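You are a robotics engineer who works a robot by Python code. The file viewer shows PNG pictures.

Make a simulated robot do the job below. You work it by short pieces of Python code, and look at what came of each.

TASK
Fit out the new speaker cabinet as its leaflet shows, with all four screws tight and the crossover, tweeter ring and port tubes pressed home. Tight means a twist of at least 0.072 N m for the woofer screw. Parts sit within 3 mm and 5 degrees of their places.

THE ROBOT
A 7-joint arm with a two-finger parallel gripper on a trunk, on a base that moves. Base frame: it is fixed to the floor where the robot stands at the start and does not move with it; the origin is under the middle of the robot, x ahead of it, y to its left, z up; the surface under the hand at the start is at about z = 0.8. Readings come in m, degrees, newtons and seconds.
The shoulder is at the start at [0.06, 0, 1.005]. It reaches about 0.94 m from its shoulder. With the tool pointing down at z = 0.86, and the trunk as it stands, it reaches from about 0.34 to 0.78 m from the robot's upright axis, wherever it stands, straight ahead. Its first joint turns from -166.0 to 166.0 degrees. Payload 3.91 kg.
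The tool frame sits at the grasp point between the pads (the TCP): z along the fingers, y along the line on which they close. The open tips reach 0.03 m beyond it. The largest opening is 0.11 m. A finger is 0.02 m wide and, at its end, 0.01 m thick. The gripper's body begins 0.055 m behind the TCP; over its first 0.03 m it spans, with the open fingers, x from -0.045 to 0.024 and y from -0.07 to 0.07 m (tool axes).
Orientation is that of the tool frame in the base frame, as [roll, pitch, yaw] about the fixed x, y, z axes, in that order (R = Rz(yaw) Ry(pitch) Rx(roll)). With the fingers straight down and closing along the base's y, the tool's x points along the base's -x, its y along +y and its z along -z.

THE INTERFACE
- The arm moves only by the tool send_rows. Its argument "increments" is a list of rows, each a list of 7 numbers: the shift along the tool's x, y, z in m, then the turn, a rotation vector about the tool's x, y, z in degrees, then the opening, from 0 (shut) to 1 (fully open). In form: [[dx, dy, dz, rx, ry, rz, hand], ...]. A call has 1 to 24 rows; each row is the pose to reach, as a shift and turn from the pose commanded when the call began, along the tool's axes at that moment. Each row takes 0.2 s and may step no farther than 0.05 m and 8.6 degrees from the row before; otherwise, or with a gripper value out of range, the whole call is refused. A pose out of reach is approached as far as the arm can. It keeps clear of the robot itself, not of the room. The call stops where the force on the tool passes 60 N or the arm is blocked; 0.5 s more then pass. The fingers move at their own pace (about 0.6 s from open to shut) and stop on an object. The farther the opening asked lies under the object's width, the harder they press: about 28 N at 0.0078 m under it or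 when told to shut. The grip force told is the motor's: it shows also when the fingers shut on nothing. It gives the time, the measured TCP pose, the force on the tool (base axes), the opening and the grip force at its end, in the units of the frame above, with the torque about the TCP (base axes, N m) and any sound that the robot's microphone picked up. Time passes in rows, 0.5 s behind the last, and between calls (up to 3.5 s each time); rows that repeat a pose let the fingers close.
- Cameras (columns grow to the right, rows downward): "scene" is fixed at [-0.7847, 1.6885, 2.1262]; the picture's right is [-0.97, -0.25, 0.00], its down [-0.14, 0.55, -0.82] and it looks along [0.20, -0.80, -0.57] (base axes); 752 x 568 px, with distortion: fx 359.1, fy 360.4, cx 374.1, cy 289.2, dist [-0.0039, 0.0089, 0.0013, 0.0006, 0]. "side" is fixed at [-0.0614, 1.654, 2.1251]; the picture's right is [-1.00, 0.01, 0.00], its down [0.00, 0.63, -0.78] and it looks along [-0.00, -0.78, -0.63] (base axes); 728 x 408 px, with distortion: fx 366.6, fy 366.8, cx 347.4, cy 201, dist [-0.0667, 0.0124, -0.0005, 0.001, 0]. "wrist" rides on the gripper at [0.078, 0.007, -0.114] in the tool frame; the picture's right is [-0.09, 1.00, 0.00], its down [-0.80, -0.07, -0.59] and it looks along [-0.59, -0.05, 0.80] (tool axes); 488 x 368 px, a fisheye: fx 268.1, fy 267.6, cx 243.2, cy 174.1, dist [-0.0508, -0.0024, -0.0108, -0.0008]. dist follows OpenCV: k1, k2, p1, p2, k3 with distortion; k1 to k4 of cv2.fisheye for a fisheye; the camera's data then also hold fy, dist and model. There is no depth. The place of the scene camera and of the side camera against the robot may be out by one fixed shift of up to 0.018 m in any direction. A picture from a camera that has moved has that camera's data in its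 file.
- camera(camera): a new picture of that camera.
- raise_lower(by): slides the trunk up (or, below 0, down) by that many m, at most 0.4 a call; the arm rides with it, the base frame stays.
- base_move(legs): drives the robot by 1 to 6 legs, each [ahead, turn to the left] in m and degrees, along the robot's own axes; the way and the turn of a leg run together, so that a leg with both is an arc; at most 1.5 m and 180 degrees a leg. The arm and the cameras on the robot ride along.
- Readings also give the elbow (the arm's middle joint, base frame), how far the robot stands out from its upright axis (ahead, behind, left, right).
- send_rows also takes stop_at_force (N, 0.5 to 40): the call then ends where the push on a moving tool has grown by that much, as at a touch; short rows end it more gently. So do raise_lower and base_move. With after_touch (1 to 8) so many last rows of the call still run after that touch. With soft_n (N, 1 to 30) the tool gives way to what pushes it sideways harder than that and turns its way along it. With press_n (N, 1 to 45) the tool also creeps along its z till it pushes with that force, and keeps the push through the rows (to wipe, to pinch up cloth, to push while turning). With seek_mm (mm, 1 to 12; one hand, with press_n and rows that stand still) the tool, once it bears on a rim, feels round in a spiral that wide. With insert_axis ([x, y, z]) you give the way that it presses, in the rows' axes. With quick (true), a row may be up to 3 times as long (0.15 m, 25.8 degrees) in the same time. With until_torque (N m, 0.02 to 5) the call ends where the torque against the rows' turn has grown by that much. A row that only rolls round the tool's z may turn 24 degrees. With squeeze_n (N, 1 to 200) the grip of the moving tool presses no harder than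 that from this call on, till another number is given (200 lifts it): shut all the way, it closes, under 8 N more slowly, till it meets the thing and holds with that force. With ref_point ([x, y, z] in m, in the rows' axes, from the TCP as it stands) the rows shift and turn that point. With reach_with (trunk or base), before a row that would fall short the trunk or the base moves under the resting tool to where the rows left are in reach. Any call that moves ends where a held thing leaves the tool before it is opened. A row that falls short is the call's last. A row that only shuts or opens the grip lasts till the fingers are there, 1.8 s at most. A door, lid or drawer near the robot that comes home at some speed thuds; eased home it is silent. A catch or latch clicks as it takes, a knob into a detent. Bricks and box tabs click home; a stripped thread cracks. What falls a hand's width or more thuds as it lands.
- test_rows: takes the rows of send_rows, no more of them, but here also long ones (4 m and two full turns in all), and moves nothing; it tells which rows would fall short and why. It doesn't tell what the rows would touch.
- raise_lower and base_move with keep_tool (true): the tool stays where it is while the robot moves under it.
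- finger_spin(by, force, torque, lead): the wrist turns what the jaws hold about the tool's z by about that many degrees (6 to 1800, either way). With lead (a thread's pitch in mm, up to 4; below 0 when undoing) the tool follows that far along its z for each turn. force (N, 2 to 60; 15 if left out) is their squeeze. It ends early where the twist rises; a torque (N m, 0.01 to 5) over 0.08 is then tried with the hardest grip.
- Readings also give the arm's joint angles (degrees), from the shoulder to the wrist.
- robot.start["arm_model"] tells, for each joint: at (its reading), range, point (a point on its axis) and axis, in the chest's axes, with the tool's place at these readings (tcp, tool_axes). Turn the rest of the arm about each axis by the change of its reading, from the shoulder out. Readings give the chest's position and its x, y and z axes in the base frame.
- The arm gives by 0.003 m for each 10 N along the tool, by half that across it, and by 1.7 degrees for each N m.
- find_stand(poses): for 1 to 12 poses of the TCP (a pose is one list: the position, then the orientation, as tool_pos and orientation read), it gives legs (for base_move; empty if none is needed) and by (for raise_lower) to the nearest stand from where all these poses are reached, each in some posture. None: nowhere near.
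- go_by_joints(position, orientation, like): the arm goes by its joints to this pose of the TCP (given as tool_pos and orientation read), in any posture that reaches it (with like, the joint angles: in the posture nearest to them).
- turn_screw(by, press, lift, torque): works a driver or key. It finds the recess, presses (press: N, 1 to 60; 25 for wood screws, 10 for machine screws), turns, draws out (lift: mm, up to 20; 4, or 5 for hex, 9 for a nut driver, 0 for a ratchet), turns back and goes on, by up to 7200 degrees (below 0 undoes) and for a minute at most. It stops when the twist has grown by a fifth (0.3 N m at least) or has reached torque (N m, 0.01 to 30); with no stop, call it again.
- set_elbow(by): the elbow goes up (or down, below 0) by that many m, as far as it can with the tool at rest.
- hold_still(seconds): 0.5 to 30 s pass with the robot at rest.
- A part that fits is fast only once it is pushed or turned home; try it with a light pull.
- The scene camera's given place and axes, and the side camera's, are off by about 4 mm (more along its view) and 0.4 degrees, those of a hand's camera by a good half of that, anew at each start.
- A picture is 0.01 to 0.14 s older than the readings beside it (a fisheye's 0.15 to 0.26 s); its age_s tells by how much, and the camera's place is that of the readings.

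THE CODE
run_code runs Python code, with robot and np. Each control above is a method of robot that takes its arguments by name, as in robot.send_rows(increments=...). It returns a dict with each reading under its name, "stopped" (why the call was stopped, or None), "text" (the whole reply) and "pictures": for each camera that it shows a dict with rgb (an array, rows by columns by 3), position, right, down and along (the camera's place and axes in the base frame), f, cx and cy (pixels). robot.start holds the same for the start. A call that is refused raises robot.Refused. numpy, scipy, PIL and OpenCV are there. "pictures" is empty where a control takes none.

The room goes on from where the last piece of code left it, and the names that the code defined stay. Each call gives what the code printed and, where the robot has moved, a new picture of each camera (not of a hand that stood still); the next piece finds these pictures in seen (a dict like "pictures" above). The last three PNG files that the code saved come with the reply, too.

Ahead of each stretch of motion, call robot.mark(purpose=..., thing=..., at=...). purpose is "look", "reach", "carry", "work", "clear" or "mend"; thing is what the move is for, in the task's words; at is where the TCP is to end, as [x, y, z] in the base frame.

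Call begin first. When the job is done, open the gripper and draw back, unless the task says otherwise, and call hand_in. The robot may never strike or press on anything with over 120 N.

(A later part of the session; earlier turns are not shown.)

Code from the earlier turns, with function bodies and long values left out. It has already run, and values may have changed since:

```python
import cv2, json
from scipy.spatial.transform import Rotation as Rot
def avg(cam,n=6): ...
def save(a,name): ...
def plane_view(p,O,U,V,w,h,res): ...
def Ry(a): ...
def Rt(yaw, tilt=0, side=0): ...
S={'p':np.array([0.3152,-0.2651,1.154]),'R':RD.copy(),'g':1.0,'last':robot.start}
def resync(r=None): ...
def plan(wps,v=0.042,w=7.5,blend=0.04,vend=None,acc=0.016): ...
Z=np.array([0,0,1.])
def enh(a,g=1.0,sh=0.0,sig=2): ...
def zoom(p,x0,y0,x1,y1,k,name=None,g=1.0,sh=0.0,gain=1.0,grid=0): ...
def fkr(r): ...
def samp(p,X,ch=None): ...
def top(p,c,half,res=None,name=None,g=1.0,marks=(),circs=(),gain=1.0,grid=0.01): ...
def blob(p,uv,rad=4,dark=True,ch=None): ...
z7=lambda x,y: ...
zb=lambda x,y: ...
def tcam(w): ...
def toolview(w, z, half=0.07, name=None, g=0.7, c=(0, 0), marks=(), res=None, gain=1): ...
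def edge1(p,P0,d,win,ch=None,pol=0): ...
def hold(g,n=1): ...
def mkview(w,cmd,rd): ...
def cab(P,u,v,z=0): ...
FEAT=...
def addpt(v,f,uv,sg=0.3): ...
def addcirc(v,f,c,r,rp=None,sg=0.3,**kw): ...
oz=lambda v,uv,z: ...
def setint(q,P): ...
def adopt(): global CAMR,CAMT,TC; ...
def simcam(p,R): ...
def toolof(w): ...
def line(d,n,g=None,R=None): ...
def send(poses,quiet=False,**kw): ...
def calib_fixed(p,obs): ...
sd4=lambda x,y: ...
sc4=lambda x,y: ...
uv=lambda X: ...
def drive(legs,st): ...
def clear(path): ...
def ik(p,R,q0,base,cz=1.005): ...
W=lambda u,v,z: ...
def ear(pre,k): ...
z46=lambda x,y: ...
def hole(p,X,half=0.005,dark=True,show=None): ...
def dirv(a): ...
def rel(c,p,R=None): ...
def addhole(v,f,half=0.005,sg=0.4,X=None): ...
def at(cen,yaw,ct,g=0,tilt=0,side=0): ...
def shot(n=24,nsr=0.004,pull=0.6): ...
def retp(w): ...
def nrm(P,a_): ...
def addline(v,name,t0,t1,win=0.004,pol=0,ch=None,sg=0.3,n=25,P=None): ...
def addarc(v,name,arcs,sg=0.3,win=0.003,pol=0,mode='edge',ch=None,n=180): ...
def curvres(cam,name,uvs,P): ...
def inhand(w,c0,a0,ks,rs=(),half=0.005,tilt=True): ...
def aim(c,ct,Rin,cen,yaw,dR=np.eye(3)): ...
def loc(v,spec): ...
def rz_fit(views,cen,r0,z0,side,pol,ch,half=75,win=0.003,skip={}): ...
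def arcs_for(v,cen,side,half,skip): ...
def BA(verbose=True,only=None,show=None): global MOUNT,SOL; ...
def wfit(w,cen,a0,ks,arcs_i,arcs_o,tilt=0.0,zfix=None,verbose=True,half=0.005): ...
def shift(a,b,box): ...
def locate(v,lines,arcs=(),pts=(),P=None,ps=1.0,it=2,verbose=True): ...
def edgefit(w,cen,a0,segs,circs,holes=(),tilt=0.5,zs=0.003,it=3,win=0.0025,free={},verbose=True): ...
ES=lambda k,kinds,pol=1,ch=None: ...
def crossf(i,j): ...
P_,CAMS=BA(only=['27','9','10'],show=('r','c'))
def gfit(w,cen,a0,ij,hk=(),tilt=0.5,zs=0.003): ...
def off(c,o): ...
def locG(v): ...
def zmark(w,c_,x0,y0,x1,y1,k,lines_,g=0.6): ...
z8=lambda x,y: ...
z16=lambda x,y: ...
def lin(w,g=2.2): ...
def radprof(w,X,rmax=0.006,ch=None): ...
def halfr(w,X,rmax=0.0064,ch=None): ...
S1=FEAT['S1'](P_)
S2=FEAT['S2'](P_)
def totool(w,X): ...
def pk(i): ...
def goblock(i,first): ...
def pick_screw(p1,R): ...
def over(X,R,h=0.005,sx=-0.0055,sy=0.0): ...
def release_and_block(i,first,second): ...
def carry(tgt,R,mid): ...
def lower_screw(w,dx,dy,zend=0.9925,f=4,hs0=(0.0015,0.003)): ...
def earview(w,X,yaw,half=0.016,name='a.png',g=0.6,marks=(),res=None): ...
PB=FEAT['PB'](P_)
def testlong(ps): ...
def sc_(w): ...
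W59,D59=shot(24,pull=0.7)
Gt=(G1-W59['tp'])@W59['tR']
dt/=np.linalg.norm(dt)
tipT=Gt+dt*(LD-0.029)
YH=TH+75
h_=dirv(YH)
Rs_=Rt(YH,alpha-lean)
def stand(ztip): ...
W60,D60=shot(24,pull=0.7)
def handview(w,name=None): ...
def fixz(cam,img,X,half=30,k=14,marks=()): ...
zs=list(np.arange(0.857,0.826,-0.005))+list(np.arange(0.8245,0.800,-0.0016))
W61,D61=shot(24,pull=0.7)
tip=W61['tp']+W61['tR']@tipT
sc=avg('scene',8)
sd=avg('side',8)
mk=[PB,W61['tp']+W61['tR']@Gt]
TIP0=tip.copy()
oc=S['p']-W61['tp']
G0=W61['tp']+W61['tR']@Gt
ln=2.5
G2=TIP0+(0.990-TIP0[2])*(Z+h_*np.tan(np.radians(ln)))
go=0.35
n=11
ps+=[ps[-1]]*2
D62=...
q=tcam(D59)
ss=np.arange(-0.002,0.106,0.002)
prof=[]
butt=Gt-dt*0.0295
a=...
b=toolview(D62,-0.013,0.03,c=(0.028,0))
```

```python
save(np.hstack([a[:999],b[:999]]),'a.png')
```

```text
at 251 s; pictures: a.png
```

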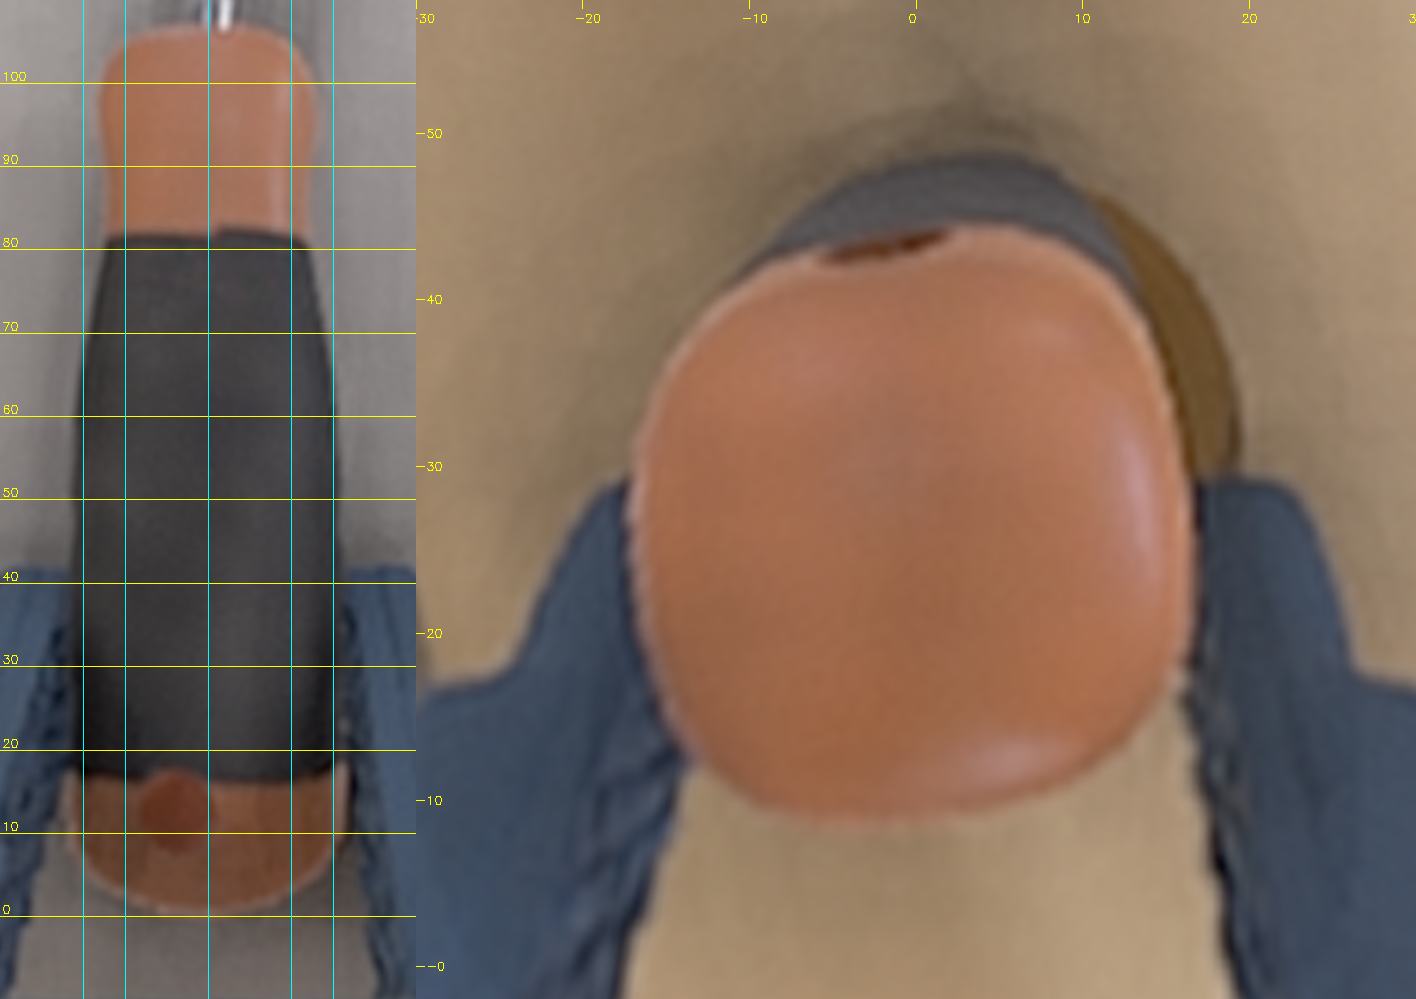

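```python
tipTool=np.array([0.0001,0,0.1757]); ang=8.15
p0,R0=S['p'].copy(),S['R'].copy(); tipC=p0+R0@tipTool
ps=[]
for f in (0.2,0.55,0.87,1,1):
    Rk=R0@Ry(-ang*f); ps.append((tipC-Rk@np.array([0,0,0.1757-0.0008*f]),Rk,0.36))
print((ps[-1][0]-p0)@R0)
robot.mark(purpose='reach',thing='screwdriver',at=ps[-1][0].tolist())
r=send(ps+[ps[-1]])
W63,D63=shot(24,pull=0.5)
toolview(D63,-0.013,0.04,'a.png',c=(0.01,0),marks=[(0,0,-0.013)]);
```

```text
[ 0.0249 -0.      0.0026]
time_s: 252.6 | tool_pos: [0.5499, -0.0071, 0.9898] | orientation: [-179.9, 5.7, -115.6] | force: [0.2, -0.9, 0.1] | mean force: [-0.4, 0.13, -0.19] | torque: [0.05, 0.02, 0.0] | opening: 0.0395 | finger_force: 0.0 | joint angles: [63.2, 12.2, -31.8, 116.1, 15.1, 53.3, -89.2] | joints allow a turn about the tool's z of: [310.0, -90.0] | robot x, y, heading: [0.131, 0.0062, 78.3]
  cmd [ 0.5503 -0.0073  0.989 ] err [-0.3827  0.189   0.8361]
pose [ 0.5503 -0.0078  0.9895] [-179.9     5.77 -115.71] meas-cmd [ 0.0332 -0.4888  0.525 ] [ 0.11 -0.1   0.  ]
at 253 s; pictures: scene, wrist, side, a.png
```

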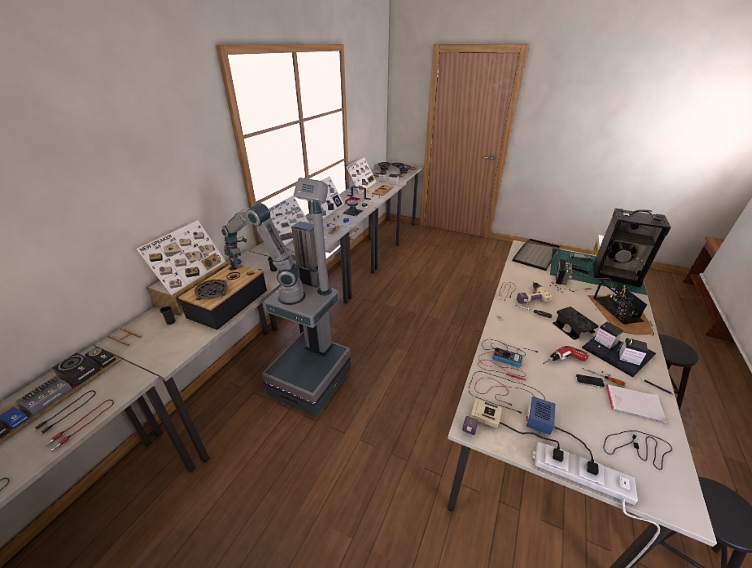

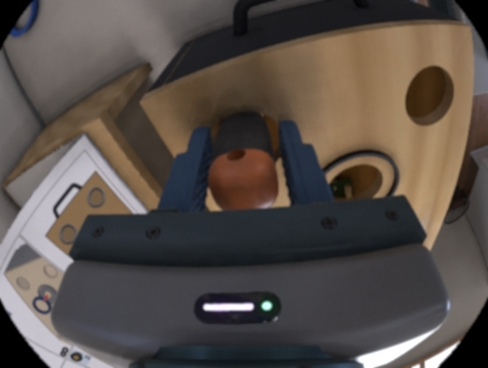

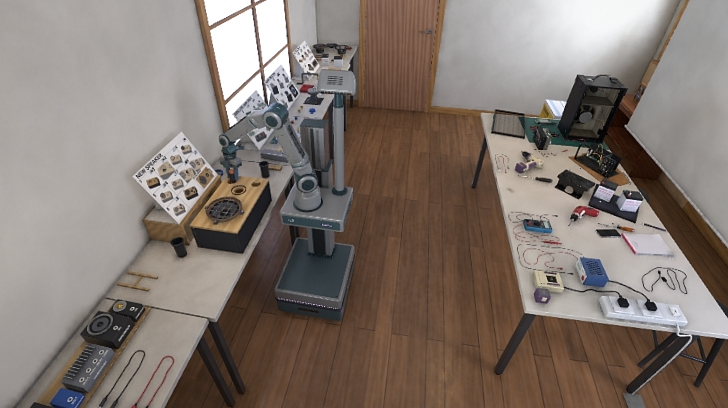

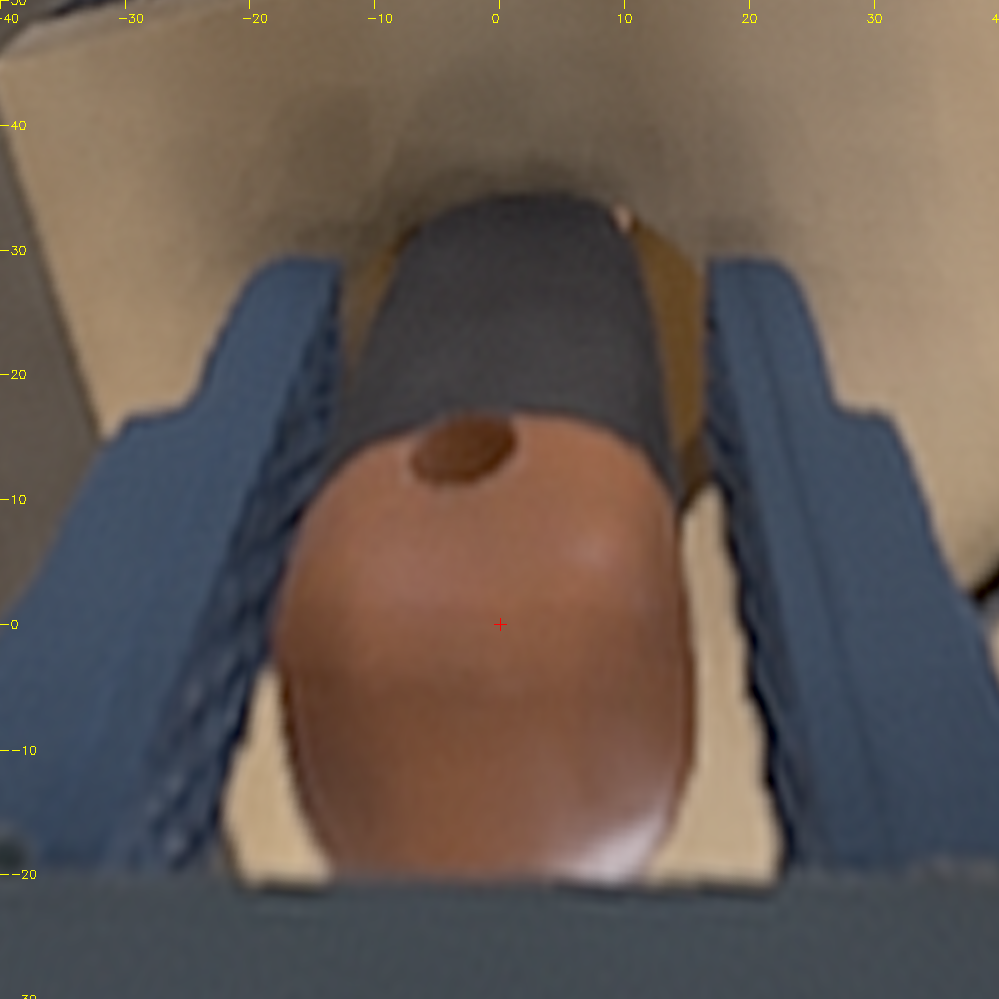

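```python
p0,R0=S['p'].copy(),S['R'].copy()
p0=p0+R0[:,1]*(-0.0005)
r=send([(p0,R0,0)]*3)
w,d=shot(24,pull=0.5); REG=(w['tp'].copy(),w['tR'].copy())
print(r['opening'])
tipT2=np.array([0,0,0.1752])
Rv=Rt(YH)
def attip(X,R): return np.array(X)-R@tipT2
p0,R0=S['p'].copy(),S['R'].copy()
t0=p0+R0@tipT2
hover=S1+Z*0.032
wps=[(attip(t0+Z*0.02-h_*0.001,Rt(YH,4)),Rt(YH,4)),(attip(np.r_[PB[:2],0.89],Rt(YH,1)),Rt(YH,1)),(attip(np.r_[PB[:2],1.01],Rv),Rv),(attip(hover+np.array([0.004,-0.02,0.022]),Rv),Rv),(attip(hover,Rv),Rv)]
ps=plan(wps,v=0.035,acc=0.012,blend=0.03); ps+=[ps[-1]]*2
for p,R,g in ps: print((p+R@tipT2-PB).round(3),end=' ')
if 0.028<r['opening']<0.037 and testlong(ps):
    robot.mark(purpose='carry',thing='screwdriver',at=ps[-1][0].tolist())
    r=send(ps)
    W64,D64=shot(32,pull=0.6)
    save(D64['rgb'],'a.png')
    Ht=totool(W64,S1+Z*0.019); print(Ht)
    toolview(D64,0.175,0.03,'b.png',marks=[tipT2,Ht])
```

```text
time_s: 253.6 | tool_pos: [0.5499, -0.0071, 0.9899] | orientation: [-179.9, 5.7, -115.6] | force: [0.2, -0.1, 0.7] | mean force: [-0.14, 0.42, 0.54] | torque: [0.01, -0.01, -0.01] | opening: 0.0325 | finger_force: 27.6 | joint angles: [63.2, 12.3, -31.8, 116.0, 15.1, 53.4, -89.2] | joints allow a turn about the tool's z of: [310.0, -90.0] | robot x, y, heading: [0.131, 0.0062, 78.3]
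  cmd [ 0.5507 -0.0078  0.9892] err [-0.8498  0.6504  0.6729]
pose [ 0.5503 -0.0078  0.9896] [-179.9     5.76 -115.71] meas-cmd [-0.4546 -0.0405  0.3441] [ 0.08 -0.06  0.  ]
0.0325
[ 0.001 -0.001 -0.122] [ 0.001 -0.001 -0.098] [ 0.    -0.    -0.066] [ 0.    -0.    -0.033] [0. 0. 0.] [-0.     0.     0.033] [-0.003  0.012  0.053] [-0.01   0.039  0.057] [-0.019  0.071  0.056] [-0.027  0.103  0.055] [-0.035  0.132  0.05 ] [-0.039  0.151  0.041] [-0.041  0.159  0.032] [-0.041  0.159  0.032] [-0.041  0.159  0.032] 15 rows every row is in reach
time_s: 256.7 | tool_pos: [0.5156, 0.1691, 1.1576] | orientation: [179.8, -0.2, -115.5] | force: [0.7, -0.1, 0.3] | mean force: [-0.27, 0.53, -0.88] | torque: [0.03, 0.05, 0.01] | opening: 0.0325 | finger_force: 27.7 | joint angles: [42.5, -0.1, -20.7, 100.0, -0.2, 80.3, -49.0] | joints allow a turn about the tool's z of: [220.0, -120.0] | robot x, y, heading: [0.131, 0.0062, 78.3]
  cmd [0.5162 0.1667 1.1584] err [-0.5704  2.4186 -0.7522]
pose [0.5155 0.168  1.1572] [ 179.9    -0.22 -115.53] meas-cmd [-0.718   1.3071 -1.1602] [-0.15  0.19  0.2 ]
[ 0.0002 -0.0015  0.187 ]
at 257 s; pictures: scene, wrist, side, a.png, b.png
```

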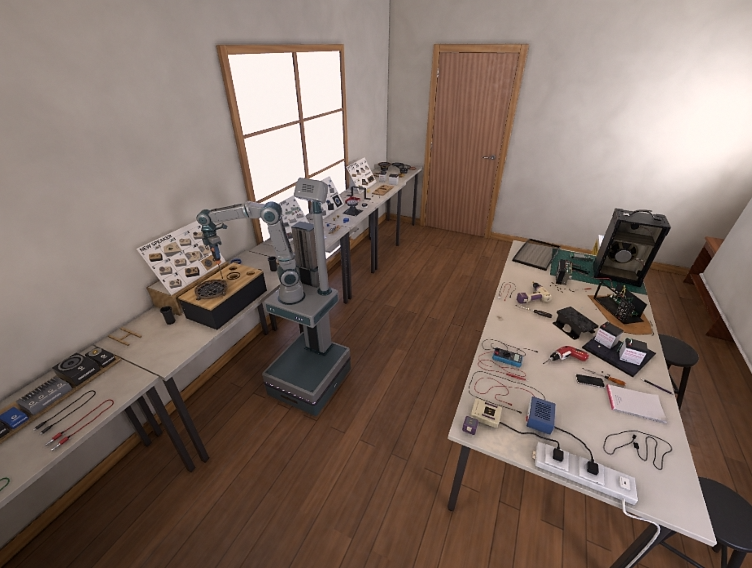

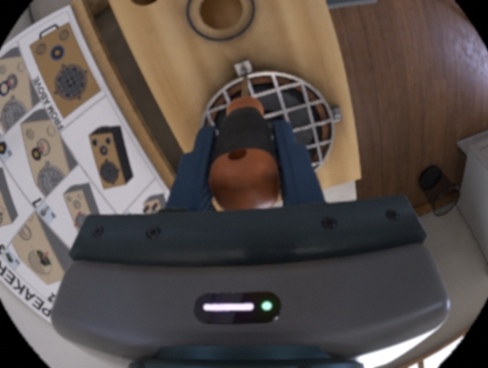

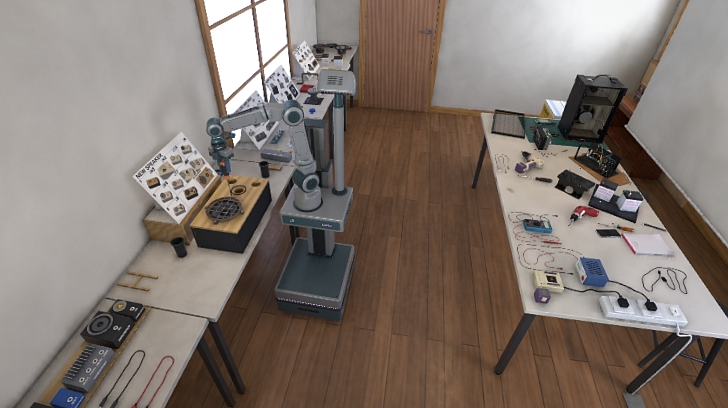

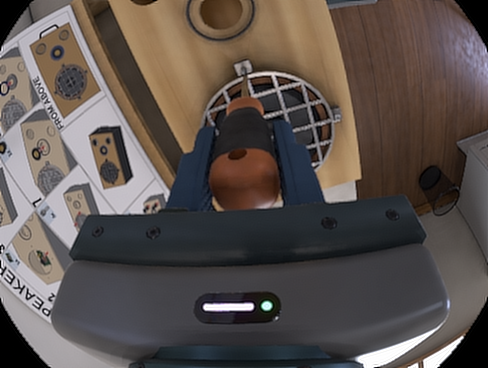

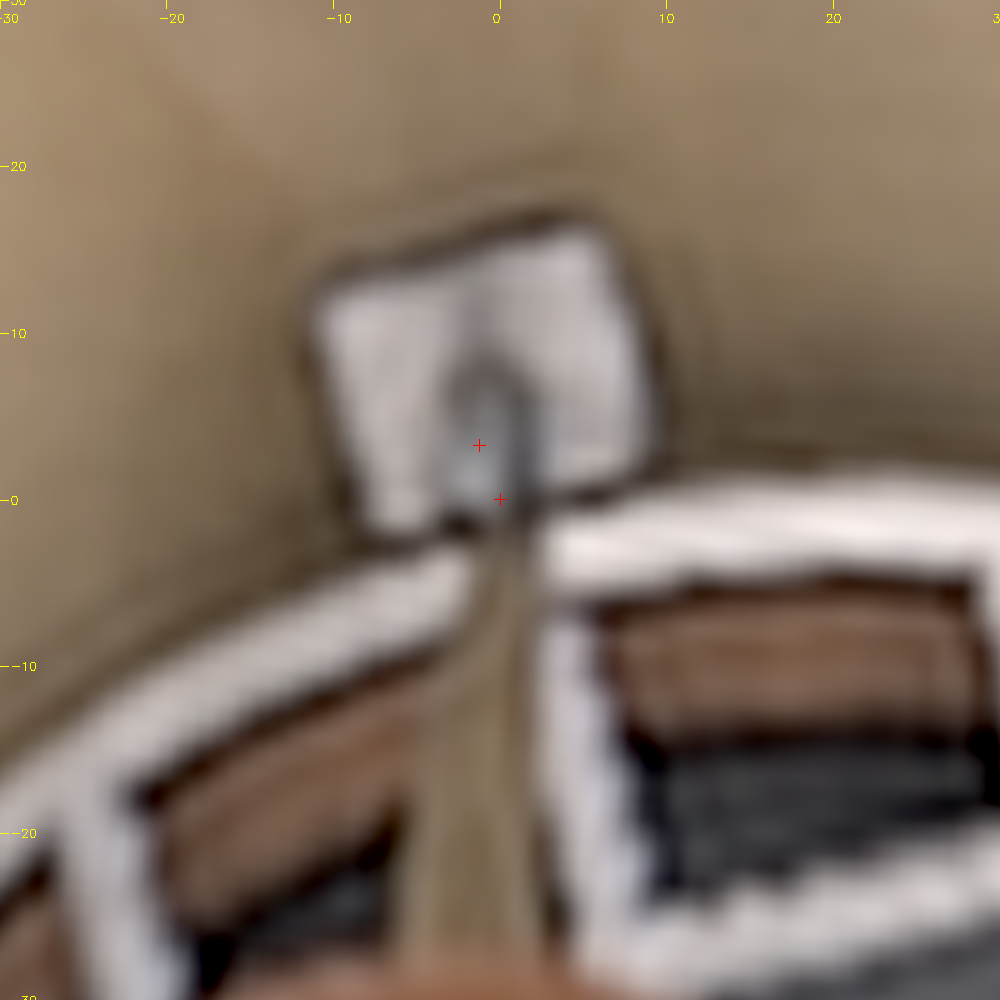

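```python
zoom(D64,222,52,266,104,18,'a.png',g=0.8)
c=dict(D64)
cg=gfit(D64,FEAT['C'](P_)+Z*0.0202,P_['ca'],[(1,-2),(1,-1),(-1,-2),(-1,-1),(-2,-1),(-1,0),(-2,0),(-2,1)])
print(cg[0]-FEAT['C'](P_))
Sx=cg[0]+cg[1]@np.array([0,-P_['rb'],-0.001]); print(totool(W64,Sx))
```

```text
grille [533.49 258.34 972.03] [-11.14  -0.06  -0.  ] rms 1.49 []
[-0.0003 -0.0005  0.0209]
[ 0.0009 -0.001   0.1861]
at 257 s; pictures: a.png
```

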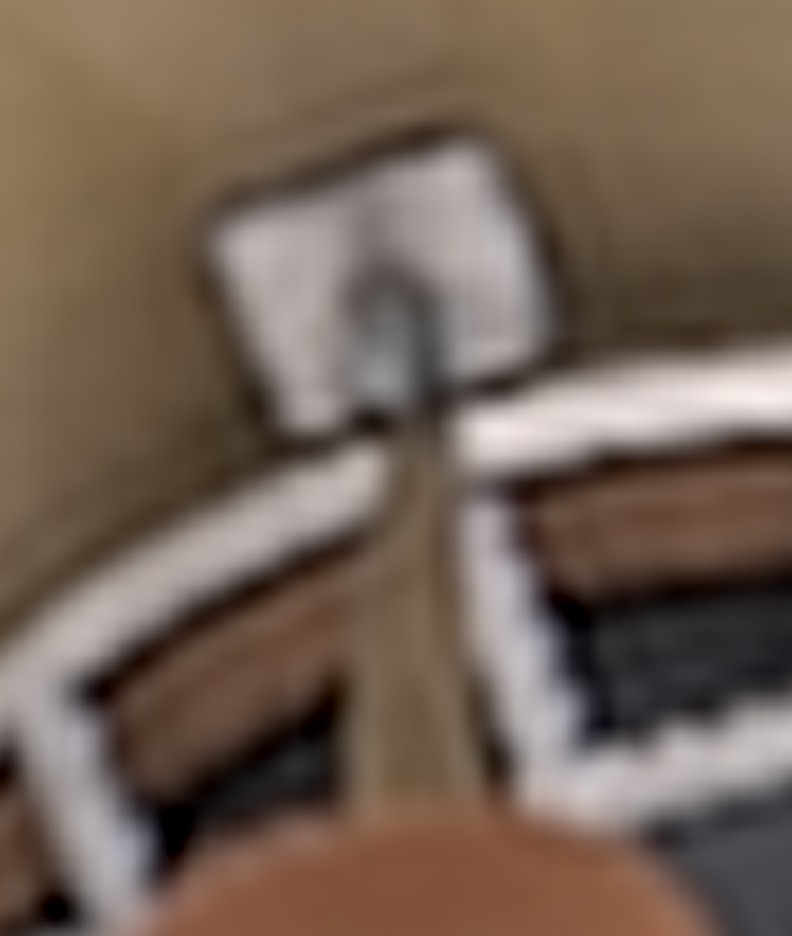

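```python
R=S['R']; p1=S['p']+R[:,1]*(-0.0016)+R[:,0]*0.0002-Z*0.006
robot.mark(purpose='work',thing='woofer screw',at=(p1-Z*0.012).tolist())
r=send([((S['p']+p1)/2,R,0),(p1,R,0),(p1,R,0)])
r=robot.turn_screw(by=7200,press=10,torque=0.15); S['last']=r; resync(r); print(r['text'])
W65,D65=shot(32,pull=0.5)
save(D65['rgb'],'a.png')
tip=W65['tp']+W65['tR']@tipT2; print('tip-S1',(tip-S1)*1000)
toolview(D65,0.175,0.03,'b.png',marks=[tipT2]);
```

```text
time_s: 257.4 | tool_pos: [0.5177, 0.1679, 1.1513] | orientation: [179.8, -0.2, -115.5] | force: [0.6, 0.2, -0.5] | torque: [0.03, 0.0, 0.01] | opening: 0.0325 | finger_force: 27.4 | joint angles: [42.6, 0.2, -20.9, 100.6, -0.1, 79.4, -49.3] | joints allow a turn about the tool's z of: [220.0, -120.0] | robot x, y, heading: [0.131, 0.0062, 78.3]
  cmd [0.5171 0.1666 1.1517] err [ 0.6049  1.3078 -0.3555]
Traceback (most recent call last):
  File "code120", line 5, in <module>
    r=robot.turn_screw(by=7200,press=10,torque=0.15); S['last']=r; resync(r); print(r['text'])
Refused: null is not a number from 0 to 20
at 257 s; pictures: scene, wrist, side
```

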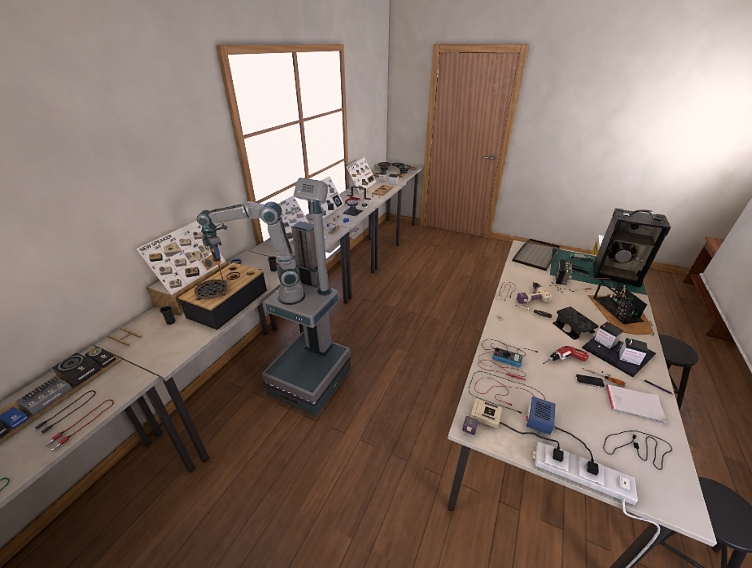

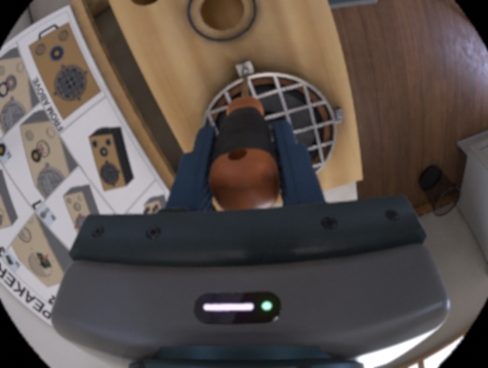

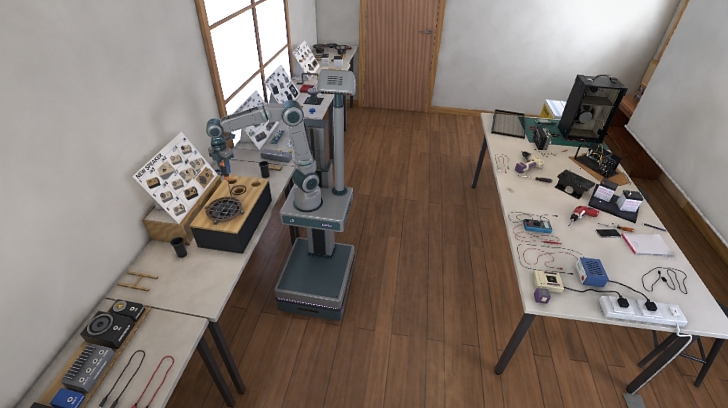

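```python
w,d=shot(32,pull=0.5)
Ht=totool(w,S1+Z*0.019); print(Ht)
toolview(d,0.178,0.02,'b.png',marks=[tipT2,Ht]);
```

```text
pose [0.5177 0.1671 1.1516] [ 179.89   -0.24 -115.56] meas-cmd [ 0.6126  0.5419 -0.0927] [-0.12  0.15  0.11]
[0.0003 0.0008 0.1814]
at 257 s; pictures: b.png
```

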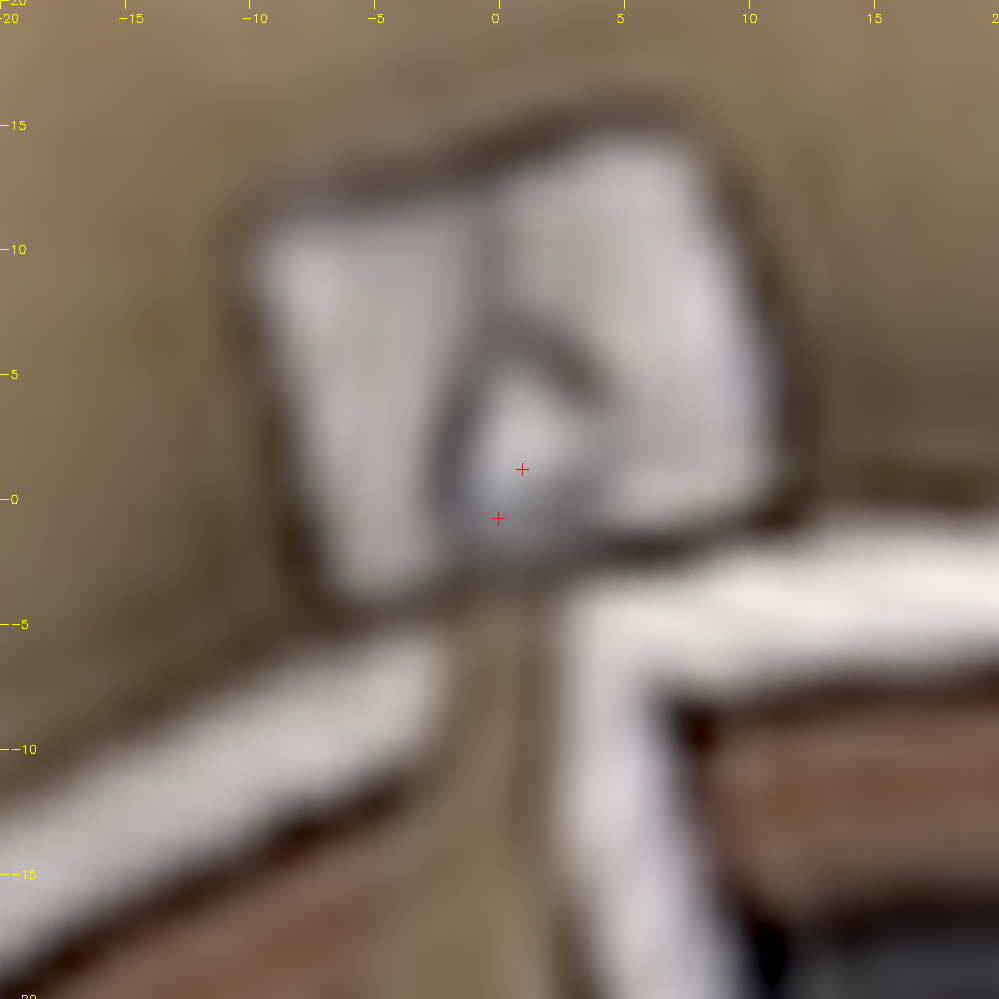

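```python
r=robot.turn_screw(by=7200,press=10,lift=4,torque=0.15); S['last']=r; resync(r); print(r['text'])
W65,D65=shot(32,pull=0.5)
save(D65['rgb'],'a.png')
tip=W65['tp']+W65['tR']@tipT2; print('tip-S1',(tip-S1)*1000)
toolview(D65,0.175,0.03,'b.png',marks=[tipT2]);
```

```text
time_s: 311.6
tool_pos: [0.5151, 0.1682, 1.147]
orientation: [-179.9, -0.4, 72.9]
force: [0.1, 0.5, -0.4]
torque: [-0.02, -0.02, 0.02]
opening: 0.0327
finger_force: 28.3
joint angles: [33.8, -0.2, -29.6, 101.8, 0.2, 78.1, 122.2]
elbow: [0.1742, 0.0728, 1.3858]
trunk travel left (down, up): [-0.45, 0.16]
robot x, y, heading: [0.131, 0.0062, 78.3]
stands out: [0.336, 0.256, 0.258, 0.405]
chest position: [0.1295, 0.007, 1.006]
chest axes: [[0.1994, 0.9799, 0.0], [-0.9799, 0.1994, 0.0001], [0.0001, 0.0, 1.0]]
turned: 598.0
pose [0.5169 0.1686 1.1467] [-179.94   -0.4    72.83] meas-cmd [ 1.8158  0.436  -0.2662] [-0.01 -0.04 -0.07]
tip-S1 [ 0.9419  3.1777 20.386 ]
at 312 s; pictures: scene, wrist, side, a.png, b.png
```

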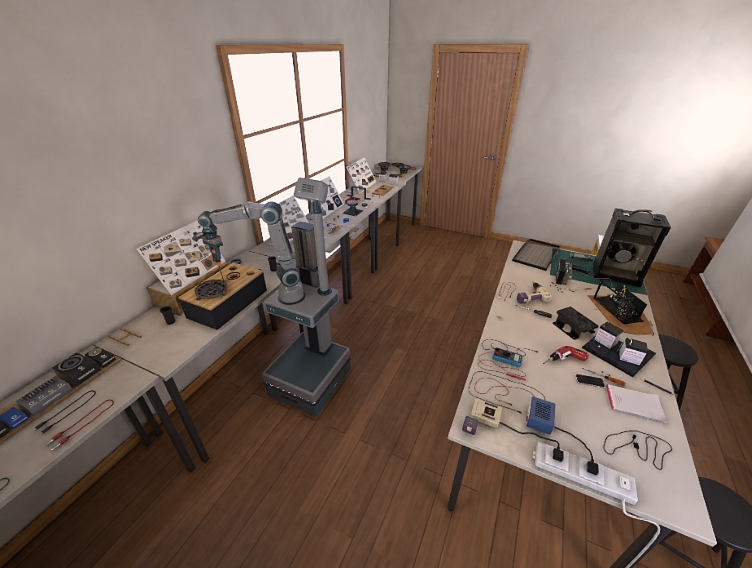

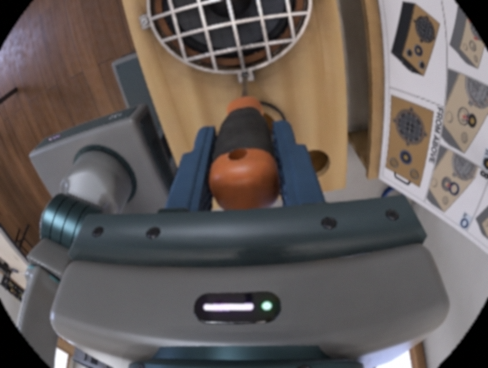

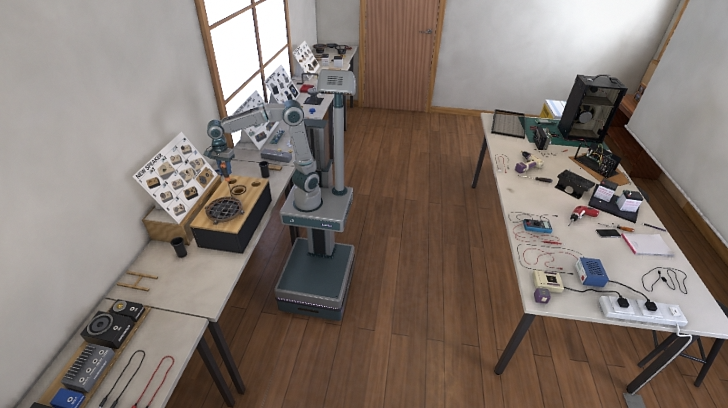

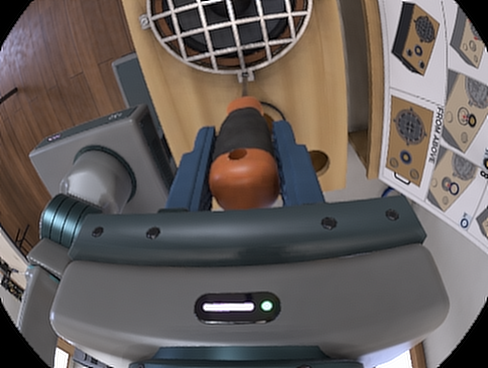

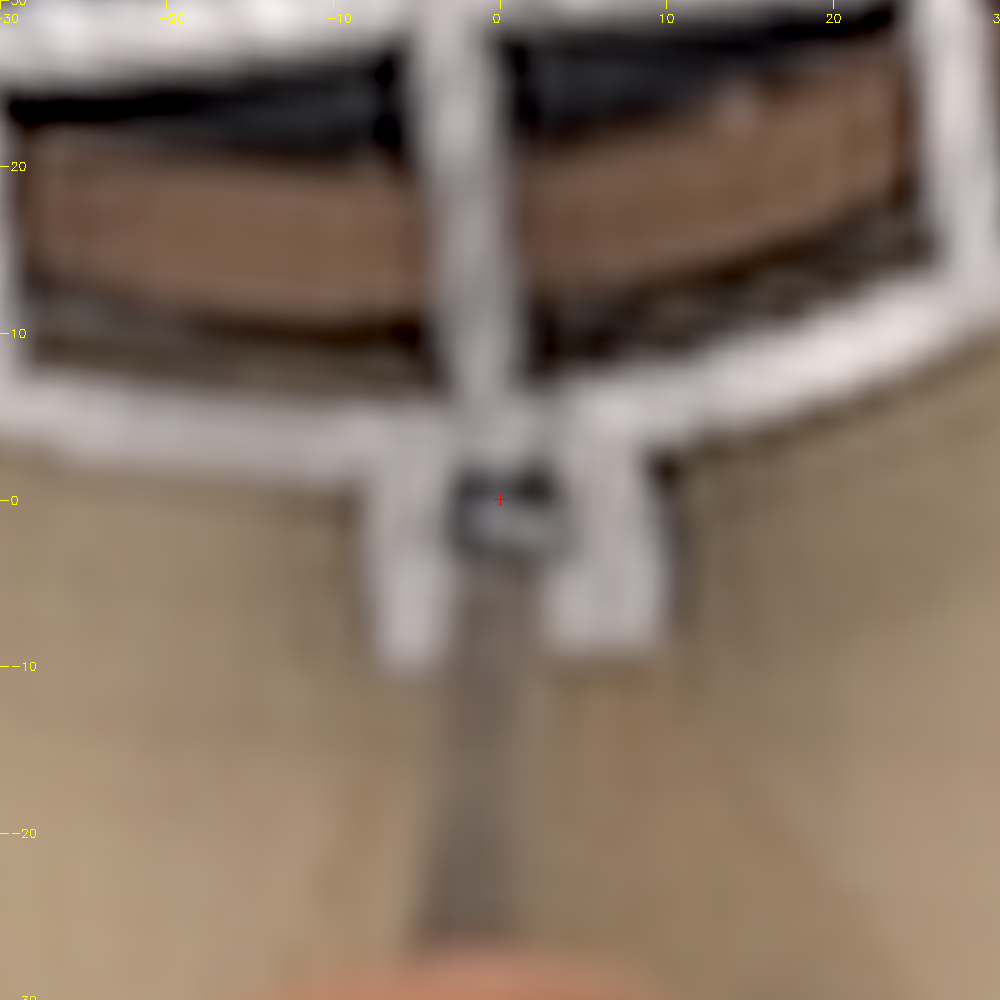

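```python
def drive(X,torque=0.15,by=7200,show=True):
    r=robot.turn_screw(by=by,press=10,lift=4,torque=torque); S['last']=r; resync(r)
    print(' | '.join(l for l in r['text'].split('\n') if not l.startswith(('chest','stands','trunk','robot x','elbow'))))
    w,d=shot(24,pull=0.5)
    tip=w['tp']+w['tR']@tipT2; print('tip-S',((tip-X)*1000).round(1),'screw in tool',(totool(w,X+Z*0.017)*1000).round(1))
    if show: toolview(d,0.175,0.025,'b.png',marks=[tipT2],res=0.00007)
    return r,w,d
r,w,d=drive(S1)
```

```text
time_s: 360.7 | tool_pos: [0.5151, 0.167, 1.1454] | orientation: [-179.8, -0.5, 92.3] | force: [-0.1, -0.7, -0.1] | torque: [0.01, 0.03, 0.0] | opening: 0.0327 | finger_force: 28.0 | joint angles: [30.7, -0.1, -33.0, 101.9, 0.5, 78.2, 102.4] | turned: 913.0
pose [0.5166 0.167  1.1454] [-179.76   -0.48   92.25] meas-cmd [1.5128 0.0149 0.0153] [-0.03  0.04 -0.05]
tip-S [-0.4  1.8 19.1] screw in tool [ -1.8   0.3 177.3]
at 361 s; pictures: scene, wrist, side, b.png
```

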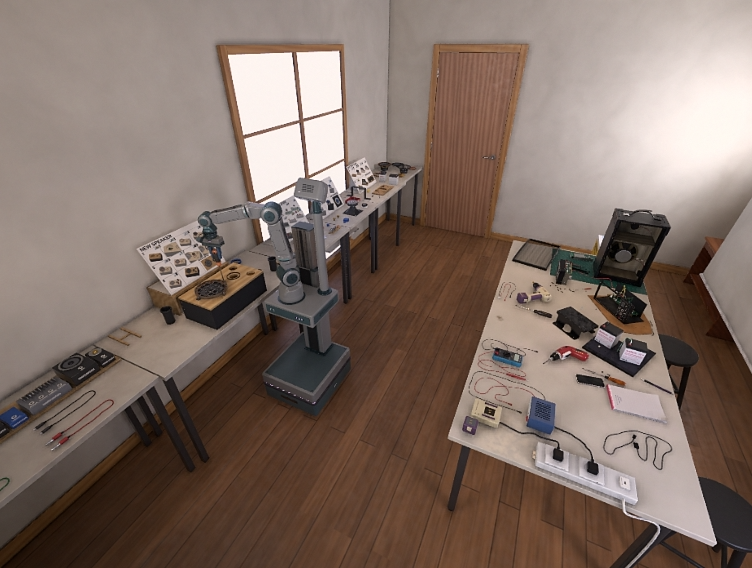

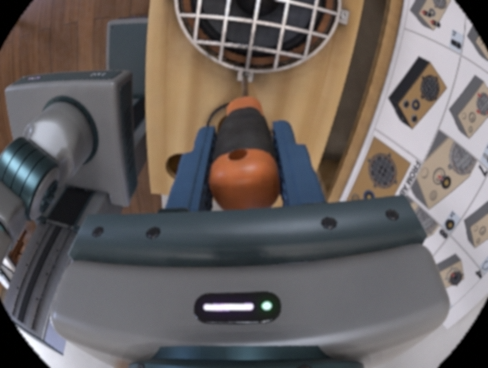

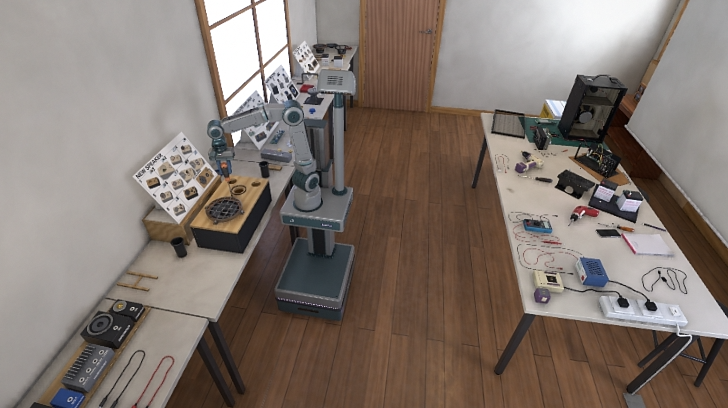

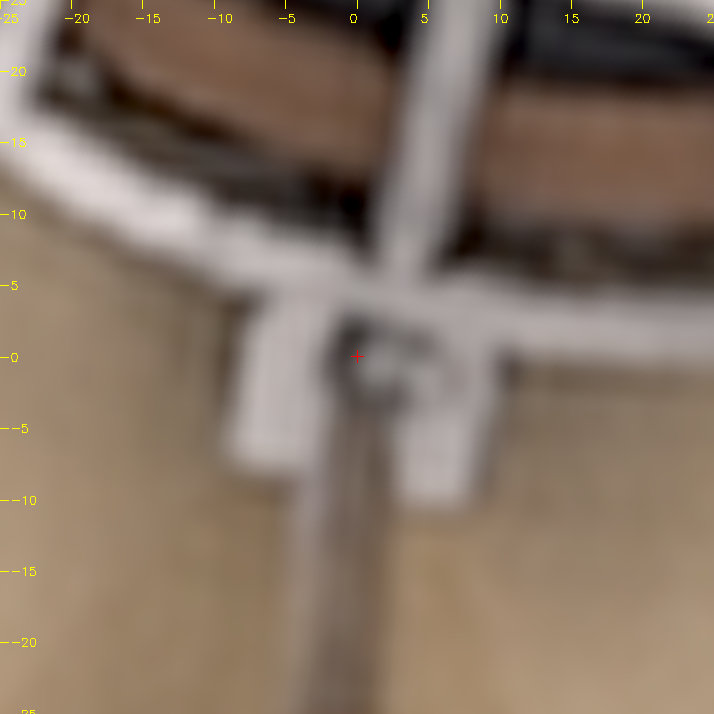

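```python
r,w,d=drive(S1)
```

```text
time_s: 380.8 | tool_pos: [0.5153, 0.167, 1.1398] | orientation: [-179.9, -0.7, 104.4] | force: [-0.6, 0.5, 0.8] | torque: [0.04, -0.03, 0.01] | opening: 0.0327 | finger_force: 27.5 | joint angles: [30.2, 0.2, -33.8, 102.8, 0.8, 77.2, 89.8] | turned: 326.0 | stopped: the twist has grown
pose [0.5168 0.1674 1.1384] [-179.87   -0.7   104.42] meas-cmd [ 1.5328  0.4068 -1.3566] [-0.01  0.03  0.02]
tip-S [-0.2  2.7 12.1] screw in tool [ -2.6  -0.4 170.3]
at 381 s; pictures: scene, wrist, side, b.png
```

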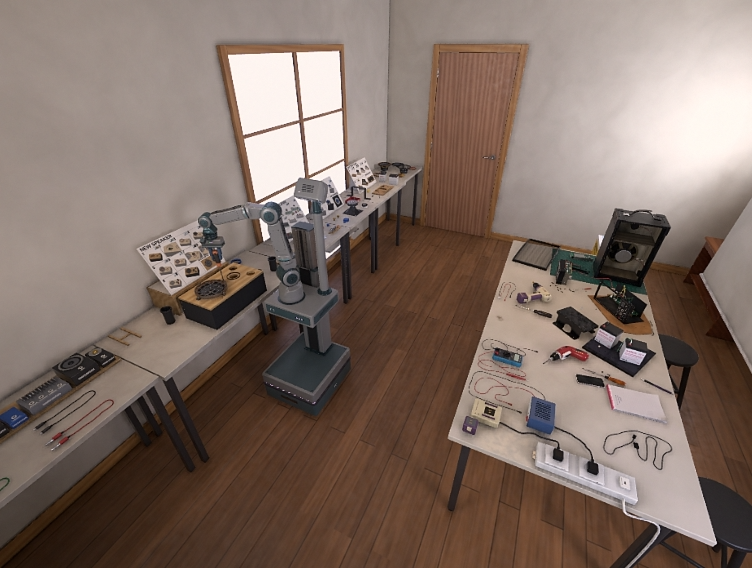

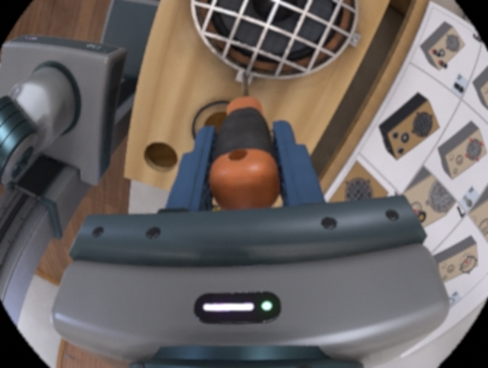

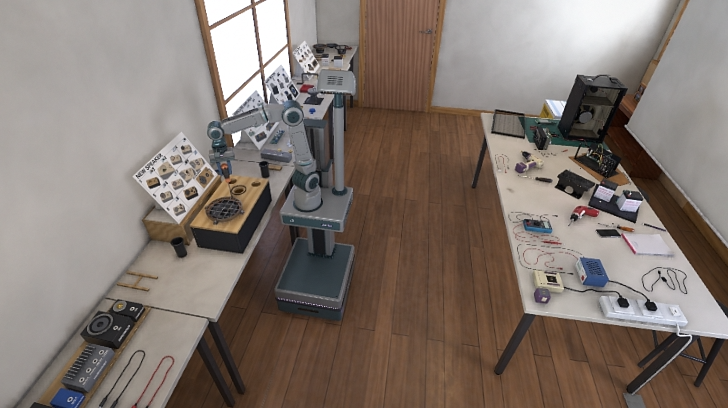

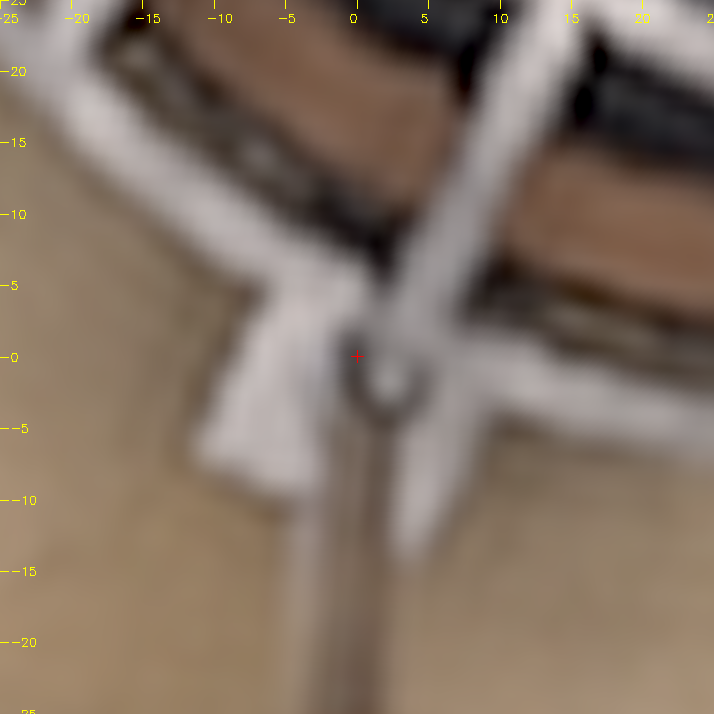

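```python
tipT2=np.array([-0.0024,0.0002,0.1752])
def curyaw(): 
    x=-S['R'][:,0]; return np.degrees(np.arctan2(x[1],x[0]))
def goscrew(X,dyaw,h=0.0245):
    y0=curyaw(); p0,R0=S['p'].copy(),S['R'].copy(); t0=p0+R0@tipT2
    up=np.r_[t0[:2],X[2]+0.042]; mid=(t0+X)/2; mid[2]=X[2]+0.05
    wp=[(t0+Z*0.012,y0),(up,y0+dyaw*0.05),(mid,y0+dyaw*0.5),(X+Z*0.04,y0+dyaw*0.97),(X+Z*h,y0+dyaw)]
    ps=plan([(attip(t,Rt(y)),Rt(y)) for t,y in wp],blend=0.015); ps+=[ps[-1]]*2
    print('min tip',min((p+R@tipT2)[2] for p,R,g in ps[3:])-X[2],len(ps))
    assert testlong(ps)
    robot.mark(purpose='carry',thing='screwdriver',at=ps[-1][0].tolist())
    r=send(ps)
    w,d=shot(32,pull=0.5)
    Ht=totool(w,X+Z*0.016); print('screw in tool',Ht*1000)
    toolview(d,Ht[2],0.02,'b.png',marks=[Ht,np.r_[tipT2[:2],Ht[2]]],res=0.00005)
    return w,d
print(curyaw())
w,d=goscrew(S2,100)
```

```text
-75.59582860101236
min tip 0.024499999999999966 18
18 rows every row is in reach
time_s: 384.4 | tool_pos: [0.5483, 0.3494, 1.1508] | orientation: [180.0, -0.2, -155.1] | force: [-0.2, -0.5, -1.9] | mean force: [0.33, 0.18, -1.07] | torque: [-0.01, -0.01, 0.0] | opening: 0.0327 | finger_force: 27.7 | joint angles: [29.0, 17.4, -19.6, 80.0, 5.9, 83.8, 5.1] | joints allow a turn about the tool's z of: [210.0, -180.0] | robot x, y, heading: [0.131, 0.0062, 78.3]
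  cmd [0.5492 0.3498 1.1509] err [-0.9392 -0.4213 -0.0522]
pose [0.5491 0.3489 1.1507] [ 179.98   -0.16 -155.14] meas-cmd [-0.1258 -0.8822 -0.136 ] [-0.05  0.16  0.46]
screw in tool [ -3.4033   0.8532 183.5555]
at 384 s; pictures: scene, wrist, side, b.png
```

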